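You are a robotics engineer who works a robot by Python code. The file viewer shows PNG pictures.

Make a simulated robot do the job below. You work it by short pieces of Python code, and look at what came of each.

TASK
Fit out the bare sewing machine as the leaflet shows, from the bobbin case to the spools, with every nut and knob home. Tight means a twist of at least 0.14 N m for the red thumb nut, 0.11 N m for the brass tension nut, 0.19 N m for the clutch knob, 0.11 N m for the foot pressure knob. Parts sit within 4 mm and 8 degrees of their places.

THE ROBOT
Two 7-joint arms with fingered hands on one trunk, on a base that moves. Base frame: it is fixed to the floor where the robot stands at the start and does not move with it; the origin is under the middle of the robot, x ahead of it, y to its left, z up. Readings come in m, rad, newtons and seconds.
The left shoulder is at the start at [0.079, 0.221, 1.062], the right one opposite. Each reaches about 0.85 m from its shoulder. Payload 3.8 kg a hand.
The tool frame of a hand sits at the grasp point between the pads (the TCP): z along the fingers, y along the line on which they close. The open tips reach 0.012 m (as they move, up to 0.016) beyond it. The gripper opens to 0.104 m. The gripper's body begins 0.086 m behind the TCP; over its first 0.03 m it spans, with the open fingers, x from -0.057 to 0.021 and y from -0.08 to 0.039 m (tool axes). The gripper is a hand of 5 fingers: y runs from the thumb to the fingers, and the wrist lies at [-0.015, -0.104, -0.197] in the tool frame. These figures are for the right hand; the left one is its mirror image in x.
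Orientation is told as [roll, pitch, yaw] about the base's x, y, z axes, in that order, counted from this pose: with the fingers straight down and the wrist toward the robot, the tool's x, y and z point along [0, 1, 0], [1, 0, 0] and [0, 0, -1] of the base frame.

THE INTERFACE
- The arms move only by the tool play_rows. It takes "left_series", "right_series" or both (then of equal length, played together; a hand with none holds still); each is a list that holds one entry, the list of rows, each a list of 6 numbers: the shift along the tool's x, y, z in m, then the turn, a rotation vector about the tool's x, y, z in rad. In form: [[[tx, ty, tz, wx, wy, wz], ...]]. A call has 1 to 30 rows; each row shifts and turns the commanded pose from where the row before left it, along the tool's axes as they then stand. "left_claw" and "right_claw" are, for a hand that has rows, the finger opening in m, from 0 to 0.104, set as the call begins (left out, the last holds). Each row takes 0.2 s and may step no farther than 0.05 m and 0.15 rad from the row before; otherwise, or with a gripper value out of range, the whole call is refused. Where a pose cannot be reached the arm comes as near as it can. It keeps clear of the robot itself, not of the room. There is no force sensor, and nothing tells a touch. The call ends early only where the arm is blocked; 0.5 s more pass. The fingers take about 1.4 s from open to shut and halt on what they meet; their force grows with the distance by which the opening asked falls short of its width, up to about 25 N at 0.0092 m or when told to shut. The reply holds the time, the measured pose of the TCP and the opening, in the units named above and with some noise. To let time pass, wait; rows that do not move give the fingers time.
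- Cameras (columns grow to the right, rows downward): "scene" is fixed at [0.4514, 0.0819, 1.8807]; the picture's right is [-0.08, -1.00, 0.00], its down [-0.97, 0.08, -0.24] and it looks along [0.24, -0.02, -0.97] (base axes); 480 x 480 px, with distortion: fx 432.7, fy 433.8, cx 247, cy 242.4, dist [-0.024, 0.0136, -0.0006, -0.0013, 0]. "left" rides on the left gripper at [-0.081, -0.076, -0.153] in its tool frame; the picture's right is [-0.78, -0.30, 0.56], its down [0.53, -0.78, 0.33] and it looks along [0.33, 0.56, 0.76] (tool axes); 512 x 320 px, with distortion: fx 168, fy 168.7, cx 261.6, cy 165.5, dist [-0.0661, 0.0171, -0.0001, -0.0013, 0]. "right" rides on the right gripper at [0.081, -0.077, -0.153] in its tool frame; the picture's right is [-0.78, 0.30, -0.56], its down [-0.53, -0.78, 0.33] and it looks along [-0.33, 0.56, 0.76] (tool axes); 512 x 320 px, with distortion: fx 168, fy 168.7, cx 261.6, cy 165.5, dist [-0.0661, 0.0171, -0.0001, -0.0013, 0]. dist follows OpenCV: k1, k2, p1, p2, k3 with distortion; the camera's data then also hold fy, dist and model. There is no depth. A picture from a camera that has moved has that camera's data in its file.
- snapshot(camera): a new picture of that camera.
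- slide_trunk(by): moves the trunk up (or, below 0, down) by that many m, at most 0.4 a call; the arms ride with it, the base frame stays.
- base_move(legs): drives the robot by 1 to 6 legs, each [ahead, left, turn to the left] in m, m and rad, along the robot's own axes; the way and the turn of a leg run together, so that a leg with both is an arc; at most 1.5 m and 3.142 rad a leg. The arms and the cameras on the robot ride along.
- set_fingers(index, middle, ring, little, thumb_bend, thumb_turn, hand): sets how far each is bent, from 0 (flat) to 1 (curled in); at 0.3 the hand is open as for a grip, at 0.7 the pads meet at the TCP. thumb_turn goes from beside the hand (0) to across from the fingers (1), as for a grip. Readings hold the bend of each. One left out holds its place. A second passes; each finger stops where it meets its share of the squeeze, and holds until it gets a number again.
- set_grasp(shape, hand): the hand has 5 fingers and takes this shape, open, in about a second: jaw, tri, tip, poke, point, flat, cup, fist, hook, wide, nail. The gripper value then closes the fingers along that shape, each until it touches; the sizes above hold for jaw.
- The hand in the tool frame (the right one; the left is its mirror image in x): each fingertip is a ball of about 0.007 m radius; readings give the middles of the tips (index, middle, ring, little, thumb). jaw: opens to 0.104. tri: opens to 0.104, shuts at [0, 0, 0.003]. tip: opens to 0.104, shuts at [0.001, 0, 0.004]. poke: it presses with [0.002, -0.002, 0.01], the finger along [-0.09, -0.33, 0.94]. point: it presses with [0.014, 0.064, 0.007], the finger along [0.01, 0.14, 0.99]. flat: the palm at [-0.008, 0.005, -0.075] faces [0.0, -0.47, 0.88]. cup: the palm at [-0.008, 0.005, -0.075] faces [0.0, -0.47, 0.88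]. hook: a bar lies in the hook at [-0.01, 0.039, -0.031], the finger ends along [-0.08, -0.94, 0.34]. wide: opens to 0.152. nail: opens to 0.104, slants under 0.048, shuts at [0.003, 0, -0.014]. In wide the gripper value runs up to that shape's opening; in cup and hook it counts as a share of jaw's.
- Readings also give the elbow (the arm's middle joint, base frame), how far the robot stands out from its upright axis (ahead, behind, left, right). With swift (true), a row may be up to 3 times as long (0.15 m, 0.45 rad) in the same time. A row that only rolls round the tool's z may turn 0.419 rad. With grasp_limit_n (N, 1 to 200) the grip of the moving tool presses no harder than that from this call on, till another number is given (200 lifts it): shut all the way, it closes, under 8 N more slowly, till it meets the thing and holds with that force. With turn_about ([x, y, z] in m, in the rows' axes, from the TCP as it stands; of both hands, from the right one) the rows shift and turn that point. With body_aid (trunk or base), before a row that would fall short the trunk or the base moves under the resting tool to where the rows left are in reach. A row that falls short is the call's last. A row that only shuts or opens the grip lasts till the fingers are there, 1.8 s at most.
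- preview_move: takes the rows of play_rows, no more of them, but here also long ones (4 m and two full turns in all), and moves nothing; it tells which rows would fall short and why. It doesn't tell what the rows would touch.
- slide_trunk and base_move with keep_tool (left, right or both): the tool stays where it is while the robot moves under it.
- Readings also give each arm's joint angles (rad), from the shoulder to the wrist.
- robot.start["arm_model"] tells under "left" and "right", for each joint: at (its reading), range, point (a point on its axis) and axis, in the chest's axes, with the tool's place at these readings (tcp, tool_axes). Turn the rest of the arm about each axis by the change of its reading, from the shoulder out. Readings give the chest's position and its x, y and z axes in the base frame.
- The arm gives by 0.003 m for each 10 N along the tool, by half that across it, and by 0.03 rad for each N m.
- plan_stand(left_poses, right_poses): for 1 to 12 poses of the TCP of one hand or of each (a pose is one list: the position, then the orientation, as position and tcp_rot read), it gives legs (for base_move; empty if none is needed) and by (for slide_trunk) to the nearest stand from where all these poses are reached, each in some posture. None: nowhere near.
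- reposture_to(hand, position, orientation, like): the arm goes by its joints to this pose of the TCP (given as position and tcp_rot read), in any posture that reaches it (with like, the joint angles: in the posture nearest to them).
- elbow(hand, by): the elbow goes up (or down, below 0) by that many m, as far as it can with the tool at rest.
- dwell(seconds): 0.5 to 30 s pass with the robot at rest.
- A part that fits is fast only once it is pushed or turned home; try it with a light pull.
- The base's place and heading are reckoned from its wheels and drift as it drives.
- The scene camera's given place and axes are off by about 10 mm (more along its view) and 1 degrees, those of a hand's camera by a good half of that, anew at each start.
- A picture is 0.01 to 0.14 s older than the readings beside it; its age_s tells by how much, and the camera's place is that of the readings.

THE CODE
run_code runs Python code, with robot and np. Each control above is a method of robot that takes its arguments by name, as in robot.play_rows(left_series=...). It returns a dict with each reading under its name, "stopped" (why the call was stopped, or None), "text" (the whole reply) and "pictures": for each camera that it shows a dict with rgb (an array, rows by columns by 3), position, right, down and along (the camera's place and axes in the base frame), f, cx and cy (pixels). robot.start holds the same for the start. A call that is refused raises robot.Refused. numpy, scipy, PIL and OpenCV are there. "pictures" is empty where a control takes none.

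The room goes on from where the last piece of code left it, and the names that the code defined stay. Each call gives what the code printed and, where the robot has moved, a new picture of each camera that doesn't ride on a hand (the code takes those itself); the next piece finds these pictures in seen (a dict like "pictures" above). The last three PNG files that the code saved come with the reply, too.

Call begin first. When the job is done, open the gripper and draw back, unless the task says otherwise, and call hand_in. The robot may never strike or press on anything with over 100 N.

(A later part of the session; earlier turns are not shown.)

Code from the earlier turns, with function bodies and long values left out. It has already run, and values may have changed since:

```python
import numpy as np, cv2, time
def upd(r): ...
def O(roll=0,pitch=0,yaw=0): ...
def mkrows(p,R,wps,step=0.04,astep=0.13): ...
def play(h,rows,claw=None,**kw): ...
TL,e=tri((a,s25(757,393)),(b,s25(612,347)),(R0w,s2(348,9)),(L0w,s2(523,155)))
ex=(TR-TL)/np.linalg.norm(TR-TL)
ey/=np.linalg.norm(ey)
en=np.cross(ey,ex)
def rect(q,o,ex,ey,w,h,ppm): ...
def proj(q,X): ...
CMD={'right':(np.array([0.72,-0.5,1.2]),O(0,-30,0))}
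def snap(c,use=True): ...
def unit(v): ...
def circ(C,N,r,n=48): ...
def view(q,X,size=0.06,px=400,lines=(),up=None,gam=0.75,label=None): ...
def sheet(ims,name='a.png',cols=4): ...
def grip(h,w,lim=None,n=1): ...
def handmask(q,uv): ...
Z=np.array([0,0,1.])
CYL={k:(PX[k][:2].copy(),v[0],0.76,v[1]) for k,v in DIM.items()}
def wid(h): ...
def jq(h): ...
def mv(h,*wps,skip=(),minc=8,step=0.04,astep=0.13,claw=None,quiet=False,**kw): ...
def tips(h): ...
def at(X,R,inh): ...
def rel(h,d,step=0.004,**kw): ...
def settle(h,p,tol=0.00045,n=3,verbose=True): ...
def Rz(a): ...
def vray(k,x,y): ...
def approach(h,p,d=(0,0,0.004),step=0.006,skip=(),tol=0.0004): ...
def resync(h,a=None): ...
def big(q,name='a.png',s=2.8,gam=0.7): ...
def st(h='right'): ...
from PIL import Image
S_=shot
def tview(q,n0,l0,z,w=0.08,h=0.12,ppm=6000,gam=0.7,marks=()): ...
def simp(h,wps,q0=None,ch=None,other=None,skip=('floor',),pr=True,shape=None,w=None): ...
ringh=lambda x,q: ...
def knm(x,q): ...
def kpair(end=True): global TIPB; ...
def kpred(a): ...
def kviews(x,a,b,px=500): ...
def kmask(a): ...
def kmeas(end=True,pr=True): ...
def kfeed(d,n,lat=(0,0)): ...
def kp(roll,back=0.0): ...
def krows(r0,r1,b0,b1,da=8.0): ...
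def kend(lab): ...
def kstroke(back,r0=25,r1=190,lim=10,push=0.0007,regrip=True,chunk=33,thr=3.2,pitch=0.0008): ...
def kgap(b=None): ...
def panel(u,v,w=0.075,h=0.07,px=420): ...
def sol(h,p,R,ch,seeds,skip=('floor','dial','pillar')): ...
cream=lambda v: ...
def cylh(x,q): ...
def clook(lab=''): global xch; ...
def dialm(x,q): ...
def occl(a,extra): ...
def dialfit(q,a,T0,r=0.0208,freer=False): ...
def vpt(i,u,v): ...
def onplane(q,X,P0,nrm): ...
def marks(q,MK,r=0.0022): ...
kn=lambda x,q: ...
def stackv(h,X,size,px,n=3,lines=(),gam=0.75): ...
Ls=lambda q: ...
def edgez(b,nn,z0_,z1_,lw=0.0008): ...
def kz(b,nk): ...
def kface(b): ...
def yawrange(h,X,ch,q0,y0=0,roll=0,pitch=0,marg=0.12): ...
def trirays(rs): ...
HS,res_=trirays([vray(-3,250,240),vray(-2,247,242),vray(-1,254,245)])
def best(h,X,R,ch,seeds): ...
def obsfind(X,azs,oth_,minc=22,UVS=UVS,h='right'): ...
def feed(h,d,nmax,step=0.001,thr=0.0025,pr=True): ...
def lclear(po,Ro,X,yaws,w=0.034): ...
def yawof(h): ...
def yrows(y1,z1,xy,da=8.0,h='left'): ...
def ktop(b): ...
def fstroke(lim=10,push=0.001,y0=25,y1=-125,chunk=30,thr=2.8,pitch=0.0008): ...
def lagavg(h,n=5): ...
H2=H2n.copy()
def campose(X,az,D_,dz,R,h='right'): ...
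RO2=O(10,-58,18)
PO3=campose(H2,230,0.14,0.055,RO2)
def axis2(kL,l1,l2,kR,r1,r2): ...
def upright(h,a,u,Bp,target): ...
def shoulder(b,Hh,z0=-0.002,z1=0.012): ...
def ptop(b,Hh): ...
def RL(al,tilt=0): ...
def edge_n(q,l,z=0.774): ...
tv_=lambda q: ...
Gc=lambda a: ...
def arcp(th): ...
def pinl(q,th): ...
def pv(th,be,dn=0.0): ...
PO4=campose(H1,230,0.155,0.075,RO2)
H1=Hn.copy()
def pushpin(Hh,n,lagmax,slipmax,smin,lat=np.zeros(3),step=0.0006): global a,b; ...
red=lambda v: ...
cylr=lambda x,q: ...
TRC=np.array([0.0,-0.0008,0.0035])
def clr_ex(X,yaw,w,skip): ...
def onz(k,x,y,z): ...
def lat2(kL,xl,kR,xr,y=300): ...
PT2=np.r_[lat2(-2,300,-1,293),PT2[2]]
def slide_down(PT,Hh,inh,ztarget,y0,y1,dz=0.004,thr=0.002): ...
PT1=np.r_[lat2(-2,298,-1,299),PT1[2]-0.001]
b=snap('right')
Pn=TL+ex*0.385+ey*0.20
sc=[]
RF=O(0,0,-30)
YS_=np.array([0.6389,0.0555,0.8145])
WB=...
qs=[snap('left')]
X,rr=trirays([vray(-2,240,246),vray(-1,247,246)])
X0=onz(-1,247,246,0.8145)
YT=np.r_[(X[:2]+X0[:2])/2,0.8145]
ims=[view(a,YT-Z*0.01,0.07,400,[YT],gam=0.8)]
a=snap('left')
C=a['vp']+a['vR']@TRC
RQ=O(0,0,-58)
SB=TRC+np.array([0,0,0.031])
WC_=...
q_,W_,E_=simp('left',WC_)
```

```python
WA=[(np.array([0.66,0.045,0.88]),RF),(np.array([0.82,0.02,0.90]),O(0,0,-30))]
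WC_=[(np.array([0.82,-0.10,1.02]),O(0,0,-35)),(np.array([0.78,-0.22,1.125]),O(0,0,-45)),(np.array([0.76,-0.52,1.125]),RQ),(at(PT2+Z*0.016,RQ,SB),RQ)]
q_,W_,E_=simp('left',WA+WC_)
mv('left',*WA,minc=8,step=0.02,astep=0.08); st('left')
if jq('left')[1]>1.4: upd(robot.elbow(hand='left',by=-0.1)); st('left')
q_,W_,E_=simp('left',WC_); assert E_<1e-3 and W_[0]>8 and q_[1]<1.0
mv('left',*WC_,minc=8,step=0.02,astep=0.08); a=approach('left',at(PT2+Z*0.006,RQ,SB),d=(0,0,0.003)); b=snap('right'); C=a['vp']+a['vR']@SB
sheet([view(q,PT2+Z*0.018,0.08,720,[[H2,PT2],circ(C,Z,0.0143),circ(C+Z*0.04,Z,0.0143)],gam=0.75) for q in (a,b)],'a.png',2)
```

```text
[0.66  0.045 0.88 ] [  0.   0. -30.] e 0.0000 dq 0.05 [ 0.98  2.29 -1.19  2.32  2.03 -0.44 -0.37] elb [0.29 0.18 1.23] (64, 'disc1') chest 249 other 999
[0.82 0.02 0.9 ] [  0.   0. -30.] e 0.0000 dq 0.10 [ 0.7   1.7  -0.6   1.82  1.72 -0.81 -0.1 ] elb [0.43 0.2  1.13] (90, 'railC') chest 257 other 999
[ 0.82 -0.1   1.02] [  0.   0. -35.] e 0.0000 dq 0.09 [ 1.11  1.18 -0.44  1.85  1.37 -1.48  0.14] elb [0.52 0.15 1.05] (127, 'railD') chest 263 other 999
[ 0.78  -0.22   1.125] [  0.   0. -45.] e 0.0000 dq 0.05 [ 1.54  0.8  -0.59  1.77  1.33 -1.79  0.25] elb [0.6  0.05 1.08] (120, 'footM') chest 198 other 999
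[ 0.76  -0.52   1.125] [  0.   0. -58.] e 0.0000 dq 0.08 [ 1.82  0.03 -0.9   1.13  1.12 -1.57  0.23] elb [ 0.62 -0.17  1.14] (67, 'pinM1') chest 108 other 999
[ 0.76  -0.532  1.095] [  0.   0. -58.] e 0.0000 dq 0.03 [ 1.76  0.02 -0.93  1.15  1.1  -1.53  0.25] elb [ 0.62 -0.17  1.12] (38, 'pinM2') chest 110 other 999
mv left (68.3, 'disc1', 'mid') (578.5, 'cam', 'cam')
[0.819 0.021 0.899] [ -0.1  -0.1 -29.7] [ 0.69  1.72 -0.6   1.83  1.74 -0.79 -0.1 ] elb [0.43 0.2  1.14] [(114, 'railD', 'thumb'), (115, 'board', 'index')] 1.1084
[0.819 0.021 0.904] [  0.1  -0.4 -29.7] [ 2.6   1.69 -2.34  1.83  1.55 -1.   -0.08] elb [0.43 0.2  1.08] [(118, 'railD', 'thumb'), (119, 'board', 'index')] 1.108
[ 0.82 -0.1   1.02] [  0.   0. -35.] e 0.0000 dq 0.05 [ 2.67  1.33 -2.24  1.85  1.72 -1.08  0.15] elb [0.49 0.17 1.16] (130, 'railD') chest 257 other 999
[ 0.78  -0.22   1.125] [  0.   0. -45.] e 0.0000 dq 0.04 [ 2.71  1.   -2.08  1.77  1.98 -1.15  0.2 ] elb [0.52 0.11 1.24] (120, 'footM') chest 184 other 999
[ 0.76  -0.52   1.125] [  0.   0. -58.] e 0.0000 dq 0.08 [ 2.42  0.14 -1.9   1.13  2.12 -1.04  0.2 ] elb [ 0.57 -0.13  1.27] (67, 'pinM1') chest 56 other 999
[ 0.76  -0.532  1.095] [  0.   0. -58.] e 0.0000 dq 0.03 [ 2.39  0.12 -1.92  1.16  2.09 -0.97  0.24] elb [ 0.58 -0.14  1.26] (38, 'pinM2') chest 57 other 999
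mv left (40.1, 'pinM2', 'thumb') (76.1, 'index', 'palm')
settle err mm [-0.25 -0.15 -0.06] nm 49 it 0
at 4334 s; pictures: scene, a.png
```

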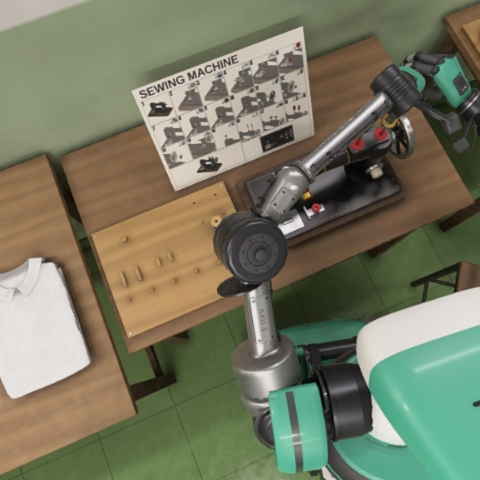

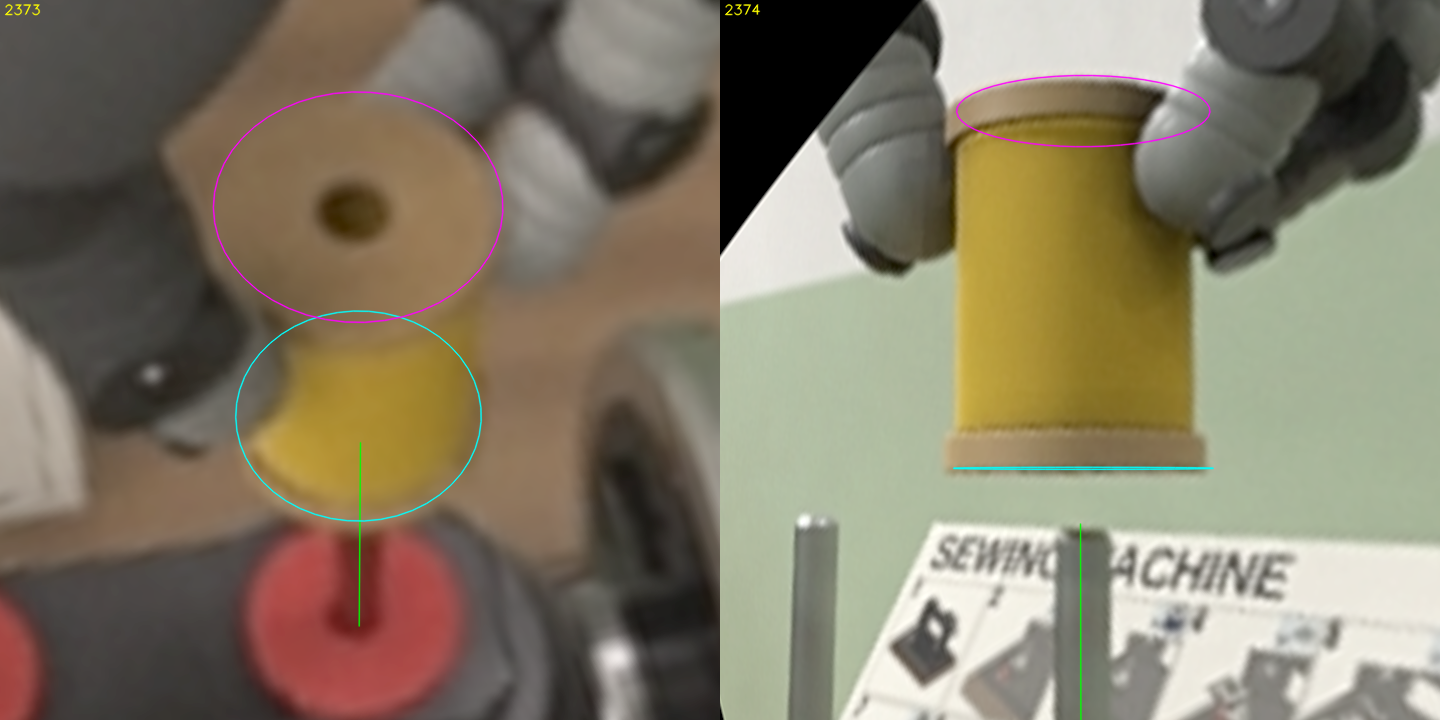

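```python
PT2=np.r_[lat2(-2,359,-1,364,y=520),PT2[2]-0.0005]; Bs=np.r_[lat2(-2,355,-1,357,y=450),C[2]-0.0002]; print(PT2,(Bs-PT2)*1e3)
SBi=a['vR'].T@(Bs-a['vp']); print(SBi)
a=settle('left',PT2+Z*0.002-a['vR']@SBi,n=3,tol=0.0004); b=snap('right'); ims=[view(b,PT2,0.05,450,[PT2],gam=0.75)]
P0=a['vp'].copy(); off0=a['vp']-CMD['left'][0]
for i in range(8):
    rel('left',-Z*0.001,step=0.001); a=snap('left'); off=a['vp']-CMD['left'][0]-off0; print(i,((a['vp']-P0)*1e3).round(1),(off*1e3).round(1))
    if off[2]>0.0016: break
b=snap('right'); ims+=[view(q,PT2+Z*0.012,0.07,450,[[H2,PT2+Z*0.04]],gam=0.75) for q in (b,a)]
sheet(ims,'a.png',3)
```

```text
[ 0.7602 -0.5309  1.0439] [-0.527   0.572   6.3559]
[-0.0001 -0.0014  0.0347]
settle err mm [0.35 0.32 0.15] nm 47 it 2
0 [ 0.2  0.3 -0.9] [0.2 0.3 0.1]
1 [ 0.4  1.2 -2.2] [ 0.4  1.2 -0.2]
2 [-0.2  0.9 -3.4] [-0.2  0.9 -0.4]
3 [-0.6 -0.  -3.7] [-0.6 -0.   0.3]
4 [-0.3 -0.3 -4.2] [-0.3 -0.3  0.8]
5 [-0.7 -0.4 -5.9] [-0.7 -0.4  0.1]
6 [-0.5 -0.4 -6.4] [-0.5 -0.4  0.6]
7 [-0.5 -0.3 -8.4] [-0.5 -0.3 -0.4]
at 4340 s; pictures: scene, a.png
```

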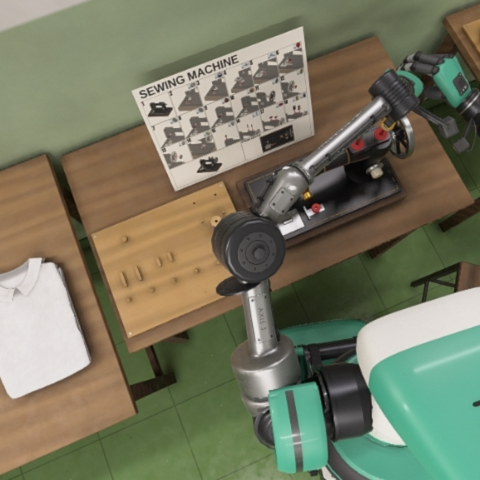

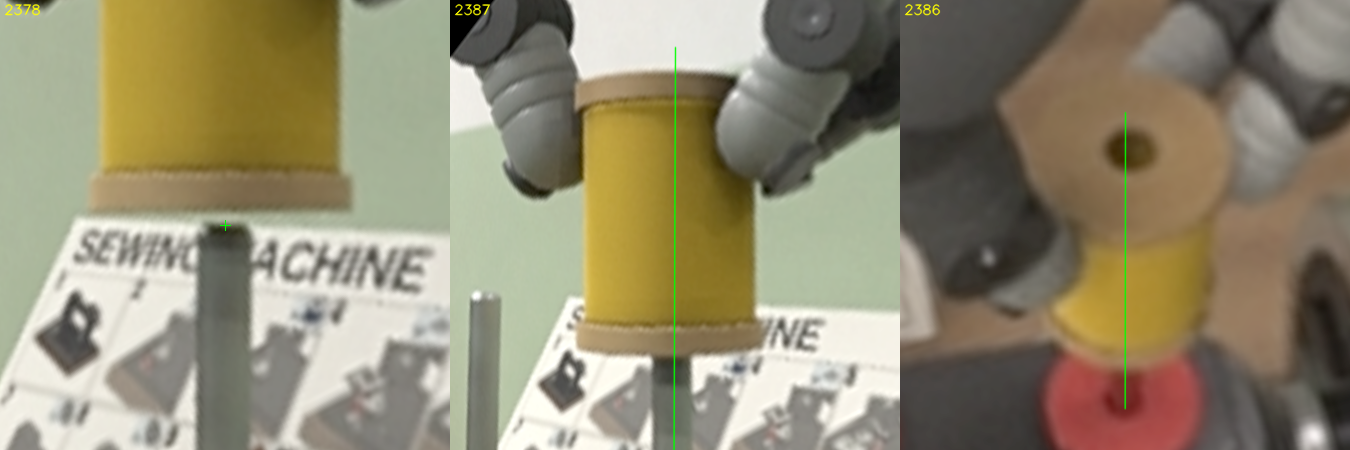

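```python
a=slide_down(PT2,H2,SBi,H2[2]+0.006,-58,-50,dz=0.004,thr=0.0022)
P0=a['vp'].copy(); off0=a['vp']-CMD['left'][0]; zb=(a['vp']+a['vR']@SBi-H2)[2]
if zb<0.009:
    for i in range(7):
        rel('left',-Z*0.0008,step=0.001); a=snap('left'); off=a['vp']-CMD['left'][0]-off0; print(round((a['vp']+a['vR']@SBi-H2)[2]*1e3,1),(off*1e3).round(1))
        if off[2]>0.0017: break
b=snap('right'); ims=[view(b,H2+Z*0.025,0.08,500,gam=0.75)]
if zb<0.009:
    grip('left',0.038,200,4); rel('left',Z*0.06,step=0.006); b=snap('right'); a=snap('left'); ims+=[view(q,H2+Z*0.025,0.08,500,gam=0.75) for q in (b,a)]
    CYL['yellowM']=(H2[:2].copy(),0.0145,0.992,1.037)
sheet(ims,'a.png',len(ims))
```

```text
41.4 [0.9 0.6 0.2] 18.8 44
37.9 [-0.  -0.   0.5] 18.8 45
33.3 [ 0.5  0.4 -0.2] 18.8 44
30.1 [0.2 0.3 0.6] 19.4 44
25.8 [-0.3  0.1  0.2] 19.4 42
21.7 [-0.9  0.2  0.1] 18.5 40
18.5 [-0.1 -0.1  0.8] 21.4 37
14.0 [ 0.4 -0.5  0.2] 19.7 37
11.0 [-0.3 -0.   1. ] 18.9 35
6.9 [-0.3  0.1  0.9] 18.8 35
6.3 [ 0.2 -0.1  0.2]
4.7 [ 0.2 -0.2 -0.6]
4.2 [ 0.8  0.4 -0.3]
3.8 [0.3 0.5 0.1]
3.3 [-0.1  0.2  0.4]
3.2 [0.2 0.2 1.1]
3.1 [0.1 0.5 1.9]
at 4357 s; pictures: scene, a.png
```

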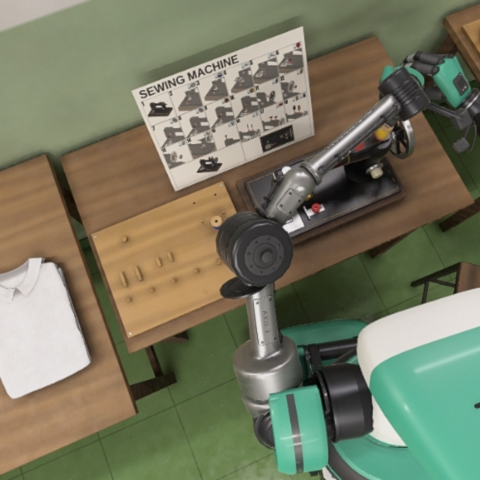

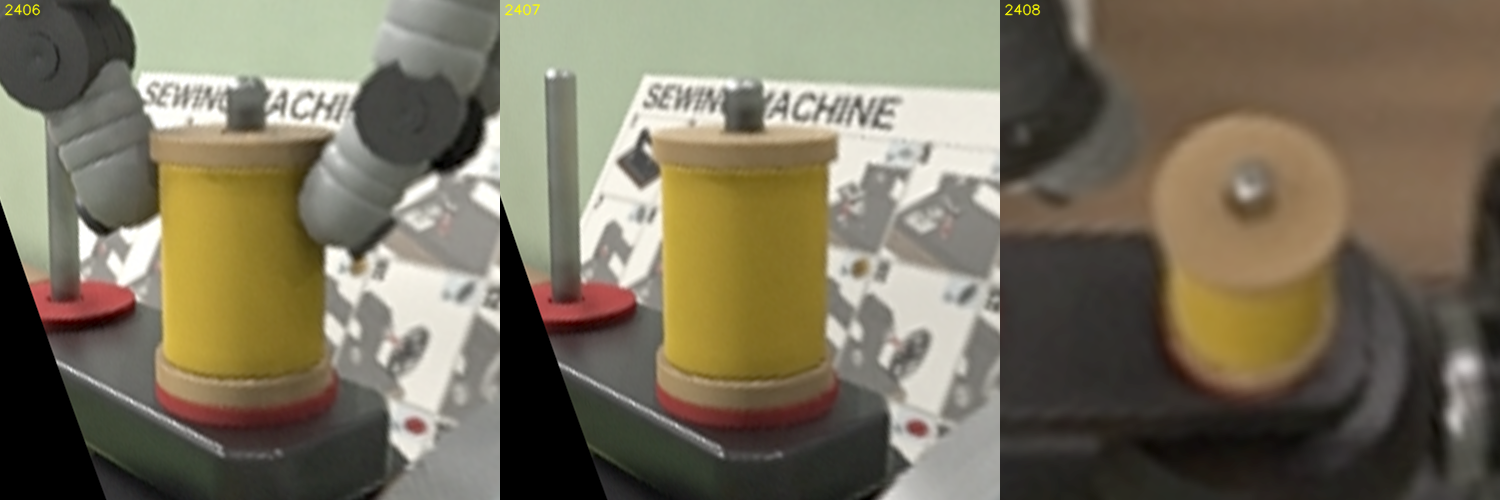

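```python
resync('left'); BT=np.array([0.7782,-0.1258,0.8145]); RF=O(0,0,-35); grip('left',0.046,200)
WB=[(np.array([0.76,-0.50,1.115]),O(0,0,-50)),(np.array([0.78,-0.20,1.10]),O(0,0,-50)),(np.array([0.79,-0.11,0.98]),O(0,0,-65)),(BT+Z*0.03,O(0,0,-80))]
q_,W_,E_=simp('left',WB+[(BT+Z*0.03,RF),(BT-Z*0.006,RF)],skip=('floor','blue')); assert E_<1e-3 and W_[0]>12
mv('left',*WB,minc=8); qs=[snap('left')]; mv('left',(BT+Z*0.03,RF),minc=8,quiet=True); qs.append(snap('left')); print([q['nm'] for q in qs]); st('left')
sheet([view(q,BT,0.06,500,[BT,circ(BT,Z,0.0143)],gam=0.8) for q in qs],'a.png',2)
```

```text
[ 0.76  -0.5    1.115] [  0.   0. -50.] e 0.0000 dq 0.03 [ 2.39  0.23 -1.82  1.27  1.91 -1.08  0.45] elb [ 0.58 -0.11  1.26] (41, 'pinM2') chest 68 other 999
[ 0.78 -0.2   1.1 ] [  0.   0. -50.] e 0.0000 dq 0.07 [ 2.51  1.12 -1.88  1.81  1.91 -1.21  0.09] elb [0.52 0.13 1.2 ] (55, 'pinM1') chest 88 other 999
[ 0.79 -0.11  0.98] [  0.   0. -65.] e 0.0000 dq 0.08 [ 2.33  1.39 -1.97  1.81  2.   -1.12 -0.5 ] elb [0.49 0.17 1.13] (109, 'footM') chest 212 other 999
[ 0.778 -0.126  0.844] [  0.   0. -80.] e 0.0000 dq 0.07 [ 2.07  1.32 -2.08  1.77  2.13 -0.89 -0.94] elb [0.51 0.16 1.11] (57, 'peg1') chest 277 other 999
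[ 0.778 -0.126  0.844] [  0.   0. -35.] e 0.0000 dq 0.15 [ 2.18  1.45 -2.18  2.09  1.26 -0.76  0.42] elb [0.48 0.18 1.11] (54, 'peg2') chest 238 other 999
[ 0.778 -0.126  0.808] [  0.   0. -35.] e 0.0000 dq 0.05 [ 2.11  1.41 -2.22  2.06  1.18 -0.67  0.48] elb [0.49 0.18 1.11] (19, 'peg2') chest 240 other 999
mv left (22.4, 'blue', 'thumb') (81.3, 'index', 'index')
[76, 105]
[ 0.778 -0.127  0.844] [  0.1  -0.3 -34.6] [ 2.11  1.45 -2.11  2.09  1.24 -0.77  0.44] elb [0.48 0.18 1.11] [(18, 'blue', 'index'), (54, 'peg2', 'ring')] 1.1071
at 4364 s; pictures: scene, a.png
```

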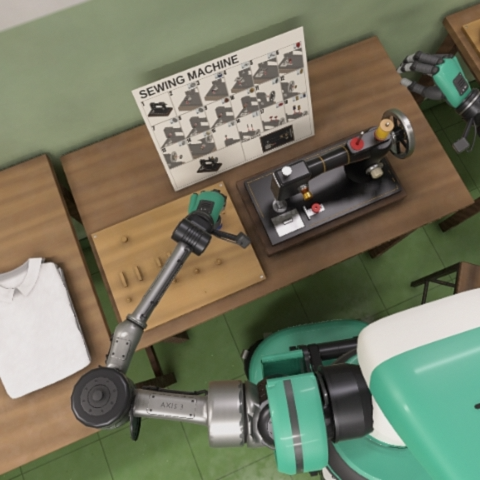

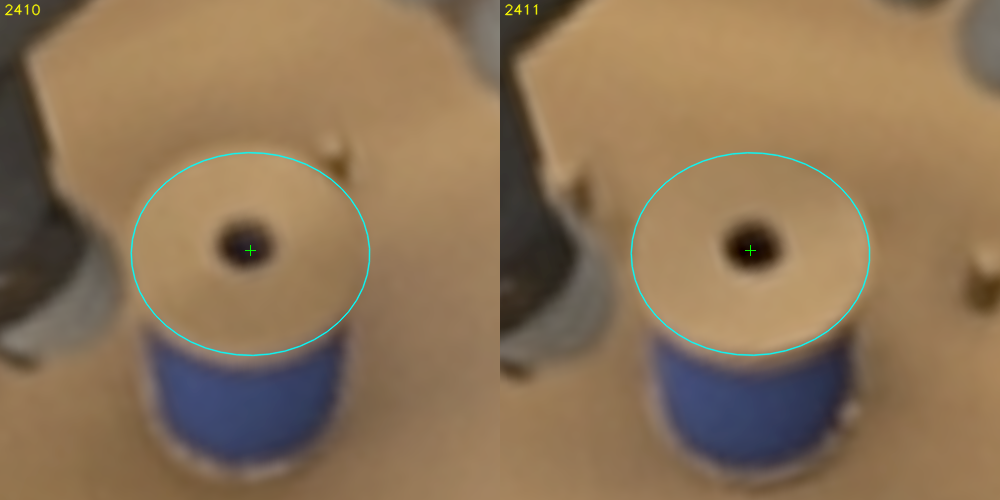

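```python
X,rr=trirays([vray(-2,246,244),vray(-1,252,246)]); X0=onz(-1,252,246,0.8145); print(X,rr,X0)
BT=np.r_[(X[:2]+X0[:2])/2,0.8145]; grip('left',0.042,200)
for y in (-25,-35,-50): print(y,clr_ex(H1+Z*0.034,y,0.038,('pinM1','top')))
a=approach('left',at(BT-Z*0.009,RF,TRC),d=(0,0,0.004),step=0.005)
grip('left',0.0,8); grip('left',0.0,8,2); a=snap('left'); print(wid('left'),tips('left')[[0,1,4]].round(4).tolist())
rel('left',Z*0.014,step=0.002); rel('left',Z*0.02,step=0.004); a=snap('left'); C=a['vp']+a['vR']@TRC; sheet([view(a,C,0.07,400,[C+Z*0.009,circ(C-Z*0.031,Z,0.0143)],gam=0.8)],'b.png',1); print(wid('left'))
assert wid('left')>0.015; CYL.pop('blue',None); RQ=O(0,0,-52)
WC_=[(np.array([0.79,-0.11,1.0]),O(0,0,-40)),(np.array([0.78,-0.18,1.125]),O(0,0,-45)),(np.array([0.76,-0.46,1.125]),RQ),(at(PT1+Z*0.016,RQ,SB),RQ)]
q_,W_,E_=simp('left',WC_,pr=False); print(q_.round(2),W_,E_); assert E_<1e-3 and W_[0]>8
mv('left',*WC_,minc=8,step=0.02,astep=0.08); mv('right',(PO3+Z*0.025,RO2),(PO4,RO2),minc=18)
a=approach('left',at(PT1+Z*0.006,RQ,SB),d=(0,0,0.003)); b=snap('right'); C=a['vp']+a['vR']@SB
sheet([view(q,PT1+Z*0.018,0.08,720,[[H1,PT1],circ(C,Z,0.0143),circ(C+Z*0.04,Z,0.0143)],gam=0.75) for q in (a,b)],'a.png',2)
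```

```text
[ 0.7792 -0.1259  0.8142] [0.15, 0.15] [ 0.7788 -0.1259  0.8145]
-25 [(24, 'yellowM', 'index'), (36, 'pinM2', 'index')]
-35 [(18, 'yellowM', 'index'), (29, 'pinM2', 'index')]
-50 [(8, 'yellowM', 'index'), (19, 'pinM2', 'index')]
settle err mm [ 0.48  0.19 -0.21] nm 89 it 2
0.0192 [[-0.0086, 0.0145, 0.0043], [0.0089, 0.0163, 0.0039], [0.0002, -0.0217, 0.0032]]
0.0196
[ 2.31  0.36 -1.74  1.41  1.8  -1.09  0.45] (37, 'pinM1') 3.909831118780276e-06
mv left (38.5, 'pinM1', 'thumb') (129.5, 'index', 'index')
mv right (26.8, 'wheelM', 'thumb') (78.7, 'index', 'index')
settle err mm [ 0.14  0.21 -0.35] nm 51 it 1
at 4384 s; pictures: scene, b.png, a.png
```

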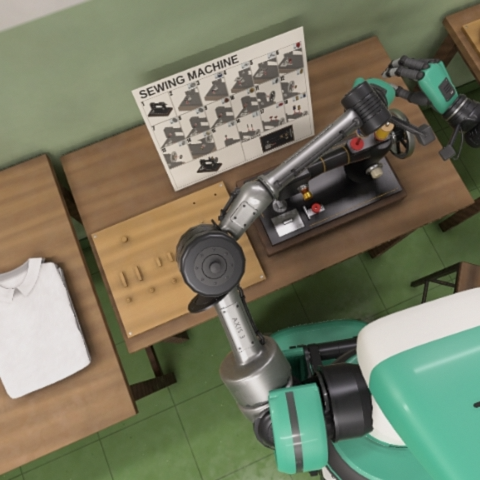

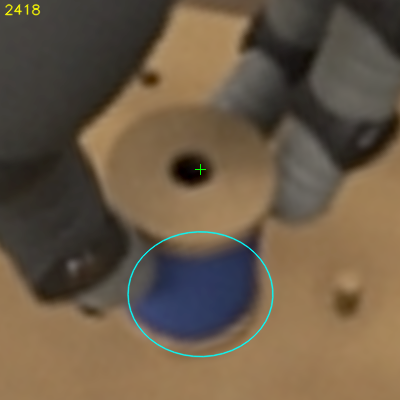

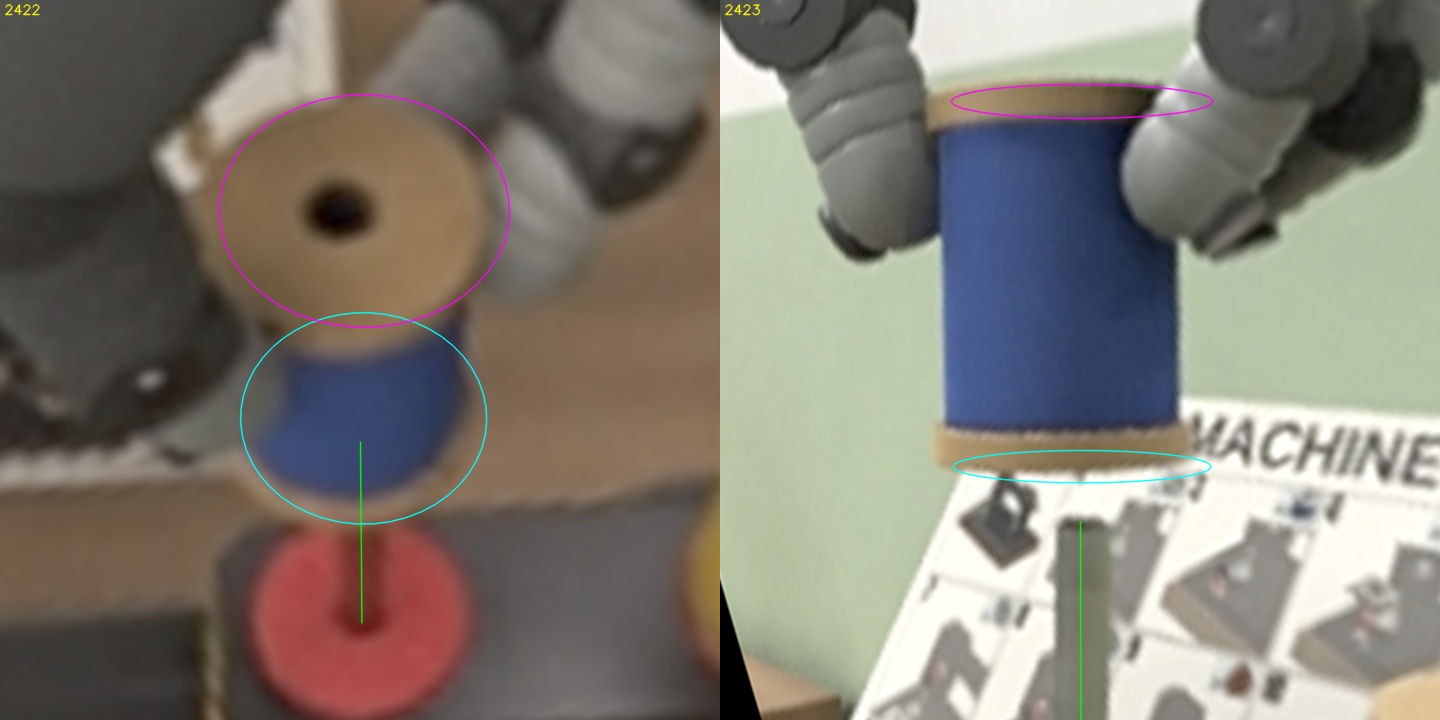

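```python
PT1=np.r_[lat2(-2,361,-1,362.5,y=525),PT1[2]]
def lat2b(kL,xl,yl,kR,xr,yr):
    A=[];B_=[]
    for k,x,y in ((kL,xl,yl),(kR,xr,yr)):
        o,d=vray(k,x,y); nn=unit(np.cross(d,Z)); A.append(nn[:2]); B_.append(nn@o)
    return np.linalg.solve(np.array(A),np.array(B_))
Bs=np.r_[lat2b(-2,351,415,-1,343.5,460),C[2]+0.0006]; Ts=np.r_[lat2b(-2,338,210,-1,339,100),C[2]+0.0406]; u=unit(Ts-Bs); print(PT1,(Bs-PT1)*1e3,u)
SBi=a['vR'].T@(Bs-a['vp']); p1,R1=upright('left',a,u,Bs,PT1+Z*0.005); mv('left',(p1,R1),minc=5,step=0.002,astep=0.02,quiet=True); a=snap('left')
a=settle('left',PT1+Z*0.002-a['vR']@SBi,n=3,tol=0.0004); b=snap('right'); ims=[view(q,PT1+Z*0.015,0.07,400,[[H1,PT1+Z*0.042]],gam=0.75) for q in (b,a)]
P0=a['vp'].copy(); off0=a['vp']-CMD['left'][0]
for i in range(8):
    rel('left',-Z*0.001,step=0.001); a=snap('left'); off=a['vp']-CMD['left'][0]-off0; print(i,((a['vp']-P0)*1e3).round(1),(off*1e3).round(1))
    if off[2]>0.0016: break
b=snap('right'); ims+=[view(q,PT1+Z*0.015,0.07,400,[[H1,PT1+Z*0.04]],gam=0.75) for q in (b,a)]
sheet(ims,'a.png',4)
```

```text
[ 0.7609 -0.4708  1.0436] [-1.6838  1.2915  6.9459] [0.0076 0.0274 0.9996]
settle err mm [0.07 0.22 0.28] nm 53 it 2
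0 [ 0.1  0.1 -0.2] [0.1 0.1 0.8]
1 [-0.   0.2 -2.4] [-0.   0.2 -0.4]
2 [ 0.1 -0.  -2.6] [ 0.1 -0.   0.4]
3 [-0.1  0.2 -3.7] [-0.1  0.2  0.3]
4 [-0.4  0.  -4.7] [-0.4  0.   0.3]
5 [-0.1 -0.1 -5.2] [-0.1 -0.1  0.8]
6 [-0.3  0.2 -7. ] [-0.3  0.2 -0. ]
7 [ 0.2  0.7 -7.6] [0.2 0.7 0.4]
at 4390 s; pictures: scene, a.png
```

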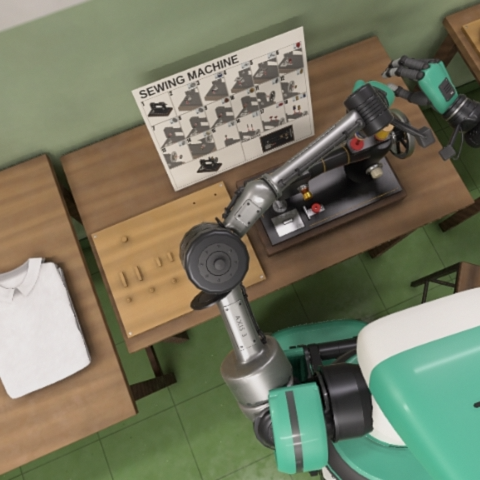

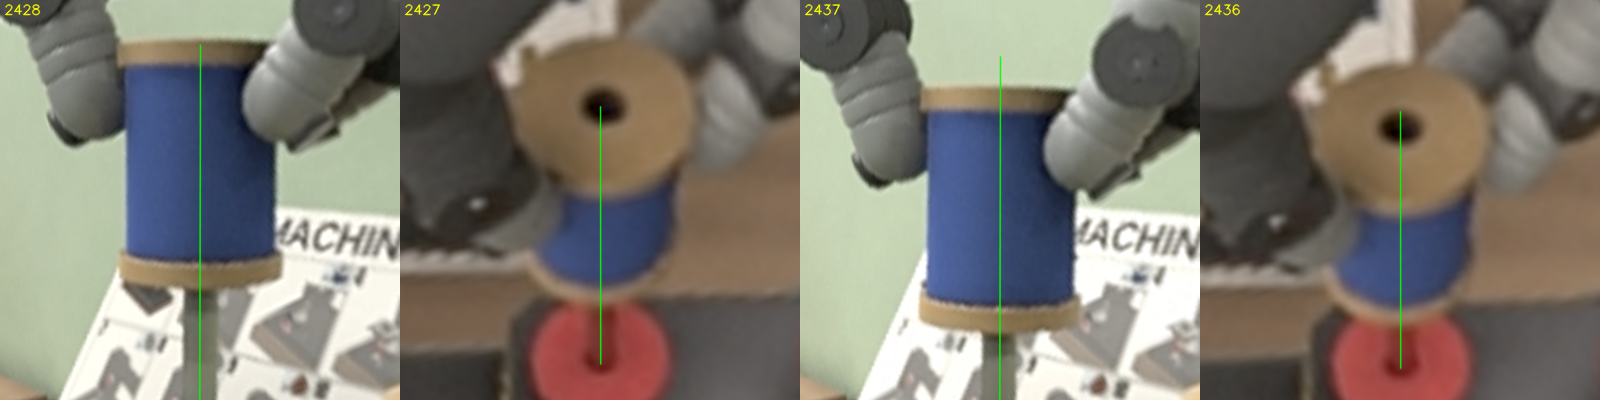

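```python
Rs=CMD['left'][1].copy(); a=snap('left'); X=a['vp']+a['vR']@SBi; z0=X[2]; zt=H1[2]+0.006; n=8; offs=a['vp']-CMD['left'][0]; offz=offs[2]; okk=True
for i in range(1,n+1):
    z=z0+(zt-z0)*i/n; s=np.clip((PT1[2]-z)/(PT1[2]-H1[2]),0,1); R=Rz(np.radians(18*i/n))@Rs; tgt=np.r_[(PT1+(H1-PT1)*s)[:2],z]
    wp=(tgt-R@SBi-np.r_[offs[:2],offz],R); play('left',mkrows(*CMD['left'],[wp],0.0015)); CMD['left']=wp
    a=snap('left'); X=a['vp']+a['vR']@SBi; e=X-tgt; offs[:2]+=0.5*e[:2]; print('%.1f'%((X[2]-H1[2])*1e3),(e*1e3).round(1),round(wid('left')*1e3,1))
    if e[2]>0.0022: print('blocked'); okk=False; break
if okk:
    off0=a['vp']-CMD['left'][0]
    for i in range(8):
        rel('left',-Z*0.0008,step=0.001); a=snap('left'); off=a['vp']-CMD['left'][0]-off0; print(round((a['vp']+a['vR']@SBi-H1)[2]*1e3,1),(off*1e3).round(1))
        if off[2]>0.0017: break
b=snap('right'); ims=[view(b,H1+Z*0.025,0.08,500,gam=0.75)]
if okk:
    grip('left',0.038,200,4); rel('left',Z*0.07,step=0.006); b=snap('right'); a=snap('left'); ims+=[view(q,H1+Z*0.025,0.08,500,gam=0.75) for q in (b,a)]
    CYL['blueM']=(H1[:2].copy(),0.0145,0.992,1.037)
sheet(ims,'a.png',len(ims))
```

```text
39.8 [ 0.2 -0.1 -0.6] 20.0
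34.5 [ 0.  -0.3 -1. ] 20.0
29.8 [-0.2 -0.3 -0.8] 18.7
26.0 [-0.   0.   0.3] 18.6
20.5 [-0.  -0.1 -0.3] 18.9
15.8 [-0.  -0.2  0. ] 18.9
11.1 [ 0.3 -0.6  0.2] 19.5
6.9 [-0.4 -0.2  0.9] 19.7
6.7 [ 0.2 -0.2  0.6]
5.2 [-0.2  0.3 -0.1]
4.1 [ 0.  -0.2 -0.4]
3.2 [ 0.3  0.4 -0.5]
3.2 [0.5 0.5 0.3]
2.3 [0.1 0.5 0.2]
1.9 [0.1 0.1 0.7]
2.3 [-0.  -0.2  1.8]
at 4408 s; pictures: scene, a.png
```

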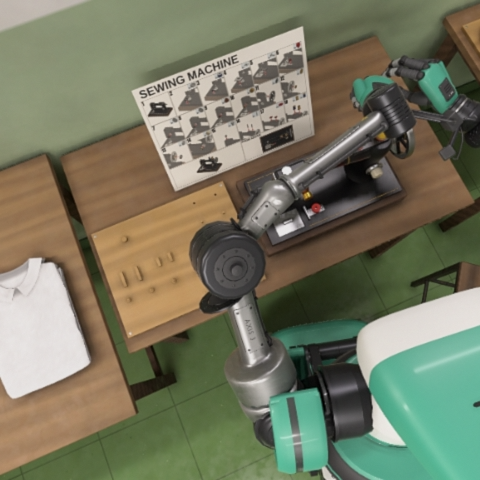

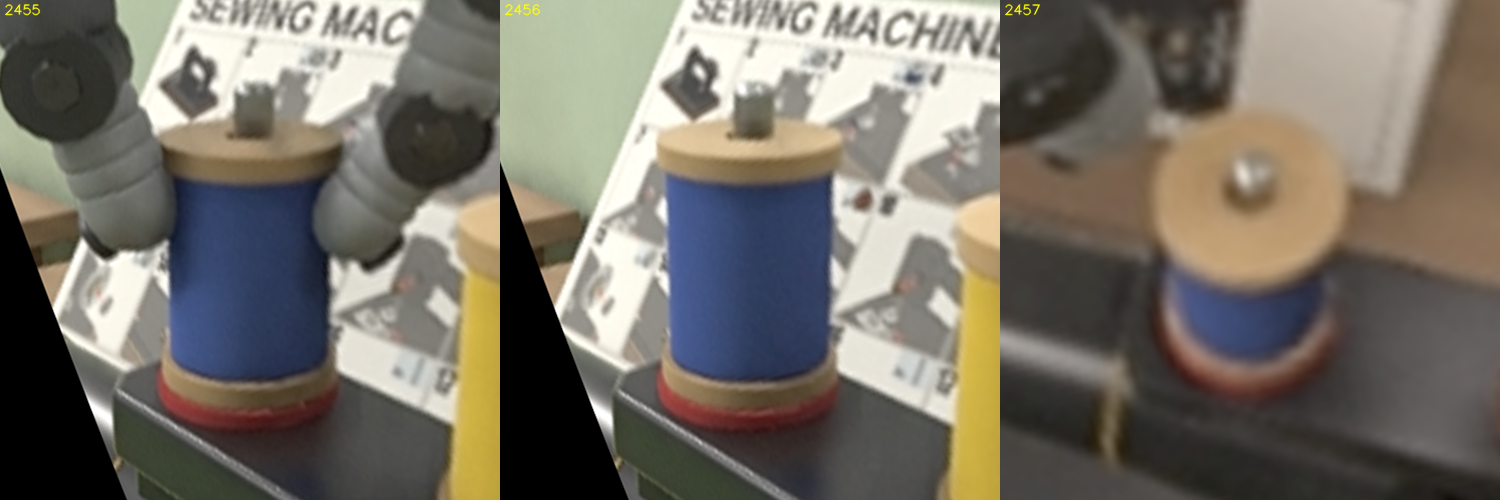

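```python
resync('left')
mv('right',(PO4+np.array([-0.02,-0.05,0.06]),RO2),(np.array([0.76,-0.72,1.15]),RO2),minc=18,quiet=True)
WB=[(np.array([0.76,-0.44,1.13]),O(0,0,-40)),(np.array([0.77,-0.22,1.12]),O(0,0,-45)),(np.array([0.74,-0.20,1.08]),O(10,-10,-45))]
q_,W_,E_=simp('left',WB); assert E_<1e-3 and W_[0]>15
mv('left',*WB,minc=15); a=snap('left'); b=snap('right'); big(a,'a.png')
q=S_(20); sc=[]
for i in range(1,60):
    try: q=S_(i)
    except Exception: continue
    if q.get('cam') in('left','right'):
        c=np.array([TL+ex*u_+ey*v_ for u_ in (0.01,0.2,0.41) for v_ in (0.03,0.15,0.29)]); uv=proj(q,c); ok=((uv[:,0]>0)&(uv[:,0]<512)&(uv[:,1]>0)&(uv[:,1]<320)&handmask(q,uv)&((c-q['position'])@q['along']>0)).sum(); sc.append((-ok,np.linalg.norm(c[4]-q['position']),i))
sc.sort(); print(sc[:5]); Image.fromarray(rect(S_(sc[0][2]),TL,ex,ey,0.425,0.30,3600)).save('b.png')
```

```text
[ 0.76 -0.44  1.13] [  0.   0. -40.] e 0.0000 dq 0.06 [ 2.43  0.4  -1.76  1.46  1.78 -1.19  0.66] elb [ 0.58 -0.06  1.26] (49, 'pinM1') chest 89 other 999
[ 0.77 -0.22  1.12] [  0.   0. -45.] e 0.0000 dq 0.06 [ 2.47  1.07 -1.76  1.82  1.84 -1.27  0.27] elb [0.53 0.12 1.2 ] (79, 'pinM1') chest 110 other 999
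[ 0.74 -0.2   1.08] [ 10. -10. -45.] e 0.0000 dq 0.11 [ 2.5   1.33 -1.81  2.22  1.52 -1.15  0.42] elb [0.49 0.17 1.16] (99, 'footM') chest 130 other 999
mv left (49.6, 'pinM1', 'index') (195.3, 'index', 'index')
[(np.int64(-9), np.float64(0.38613280456121574), 48), (np.int64(-9), np.float64(0.4838543249565073), 55), (np.int64(-9), np.float64(0.5265348617980481), 33), (np.int64(-9), np.float64(0.5347383303817519), 32), (np.int64(-8), np.float64(0.3850999396116113), 43)]
at 4413 s; pictures: scene, a.png, b.png
```

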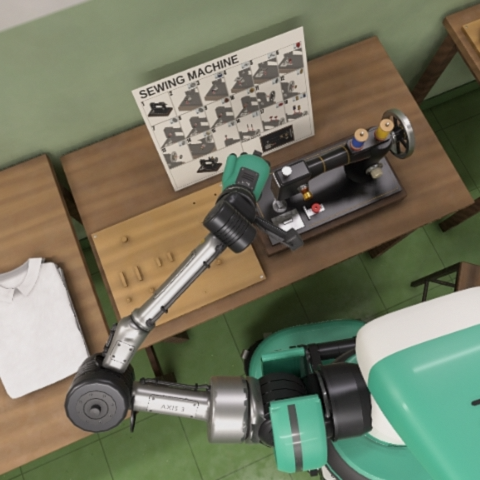

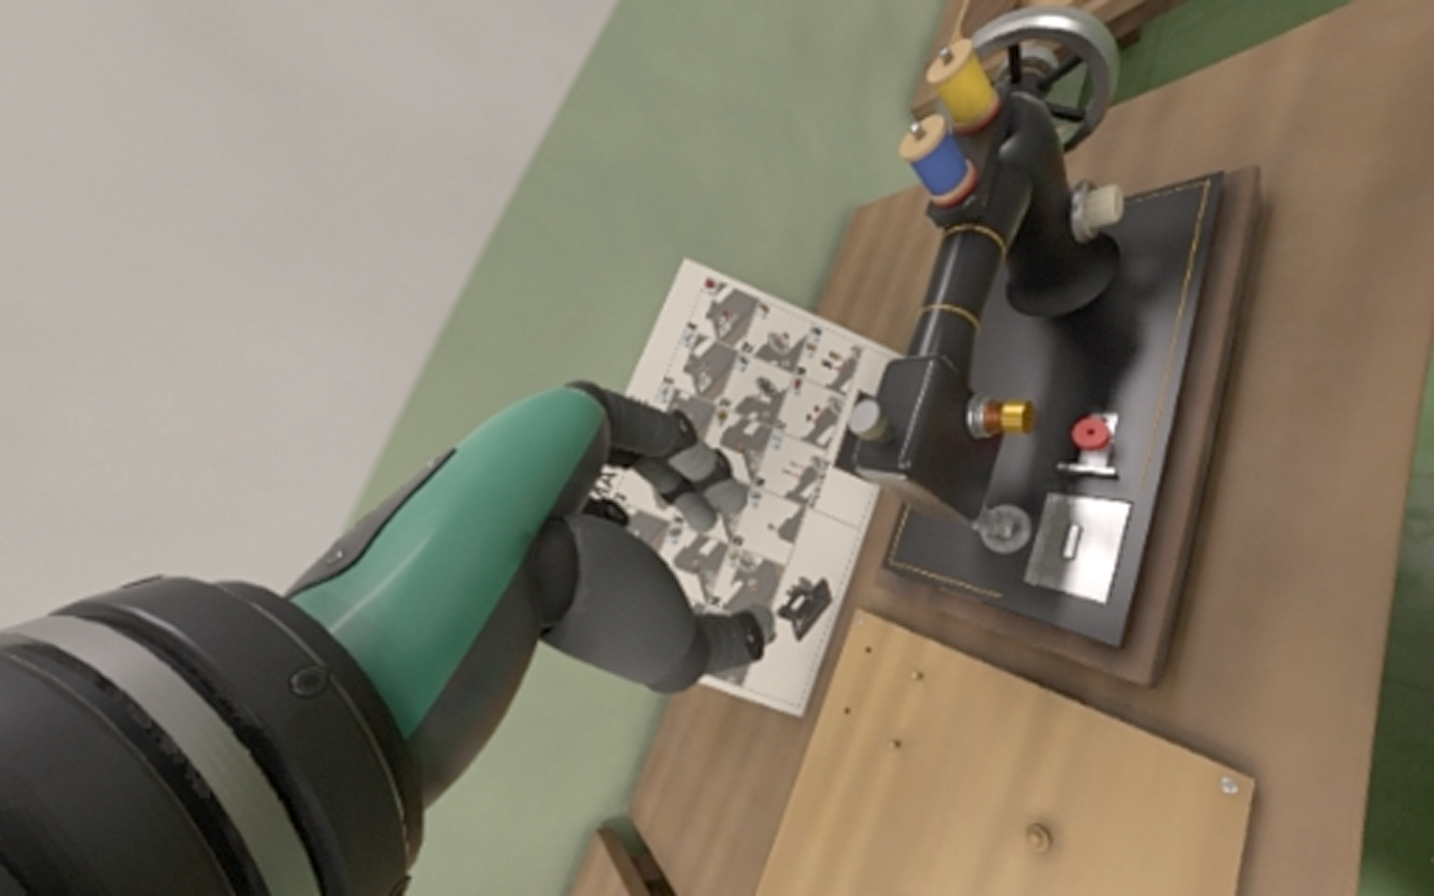

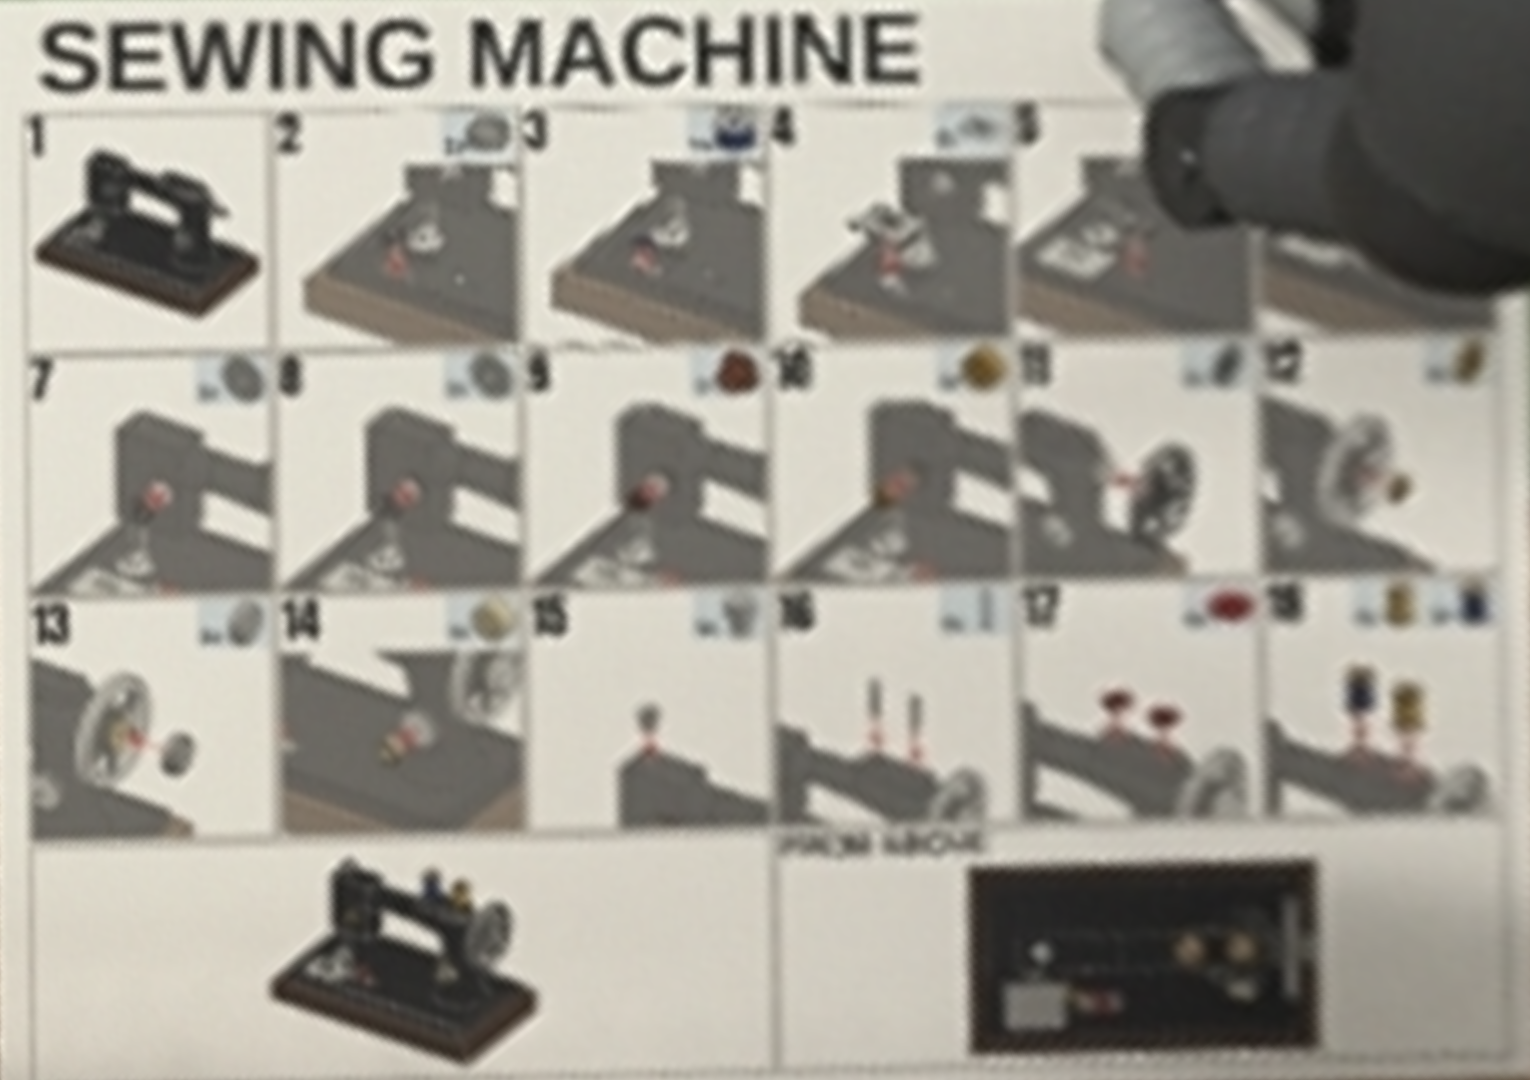

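```python
print(a['nm'],b['nm'])
ims=[tview(a,0.71,-0.335,0.817,w=0.15,h=0.12,ppm=5000)[:600,:750]]
Image.fromarray(ims[0]).save('a.png')
sheet([view(a,[0.72,-0.345,0.915],0.07,400,gam=0.7),view(a,[0.715,-0.531,0.882],0.07,400,gam=0.7),view(a,HS,0.06,400,gam=0.7),view(a,(H1+H2)/2+Z*0.025,0.12,400,gam=0.7)],'b.png',4); big(b,'c.png')
```

```text
71 92
at 4413 s; pictures: a.png, b.png, c.png
```

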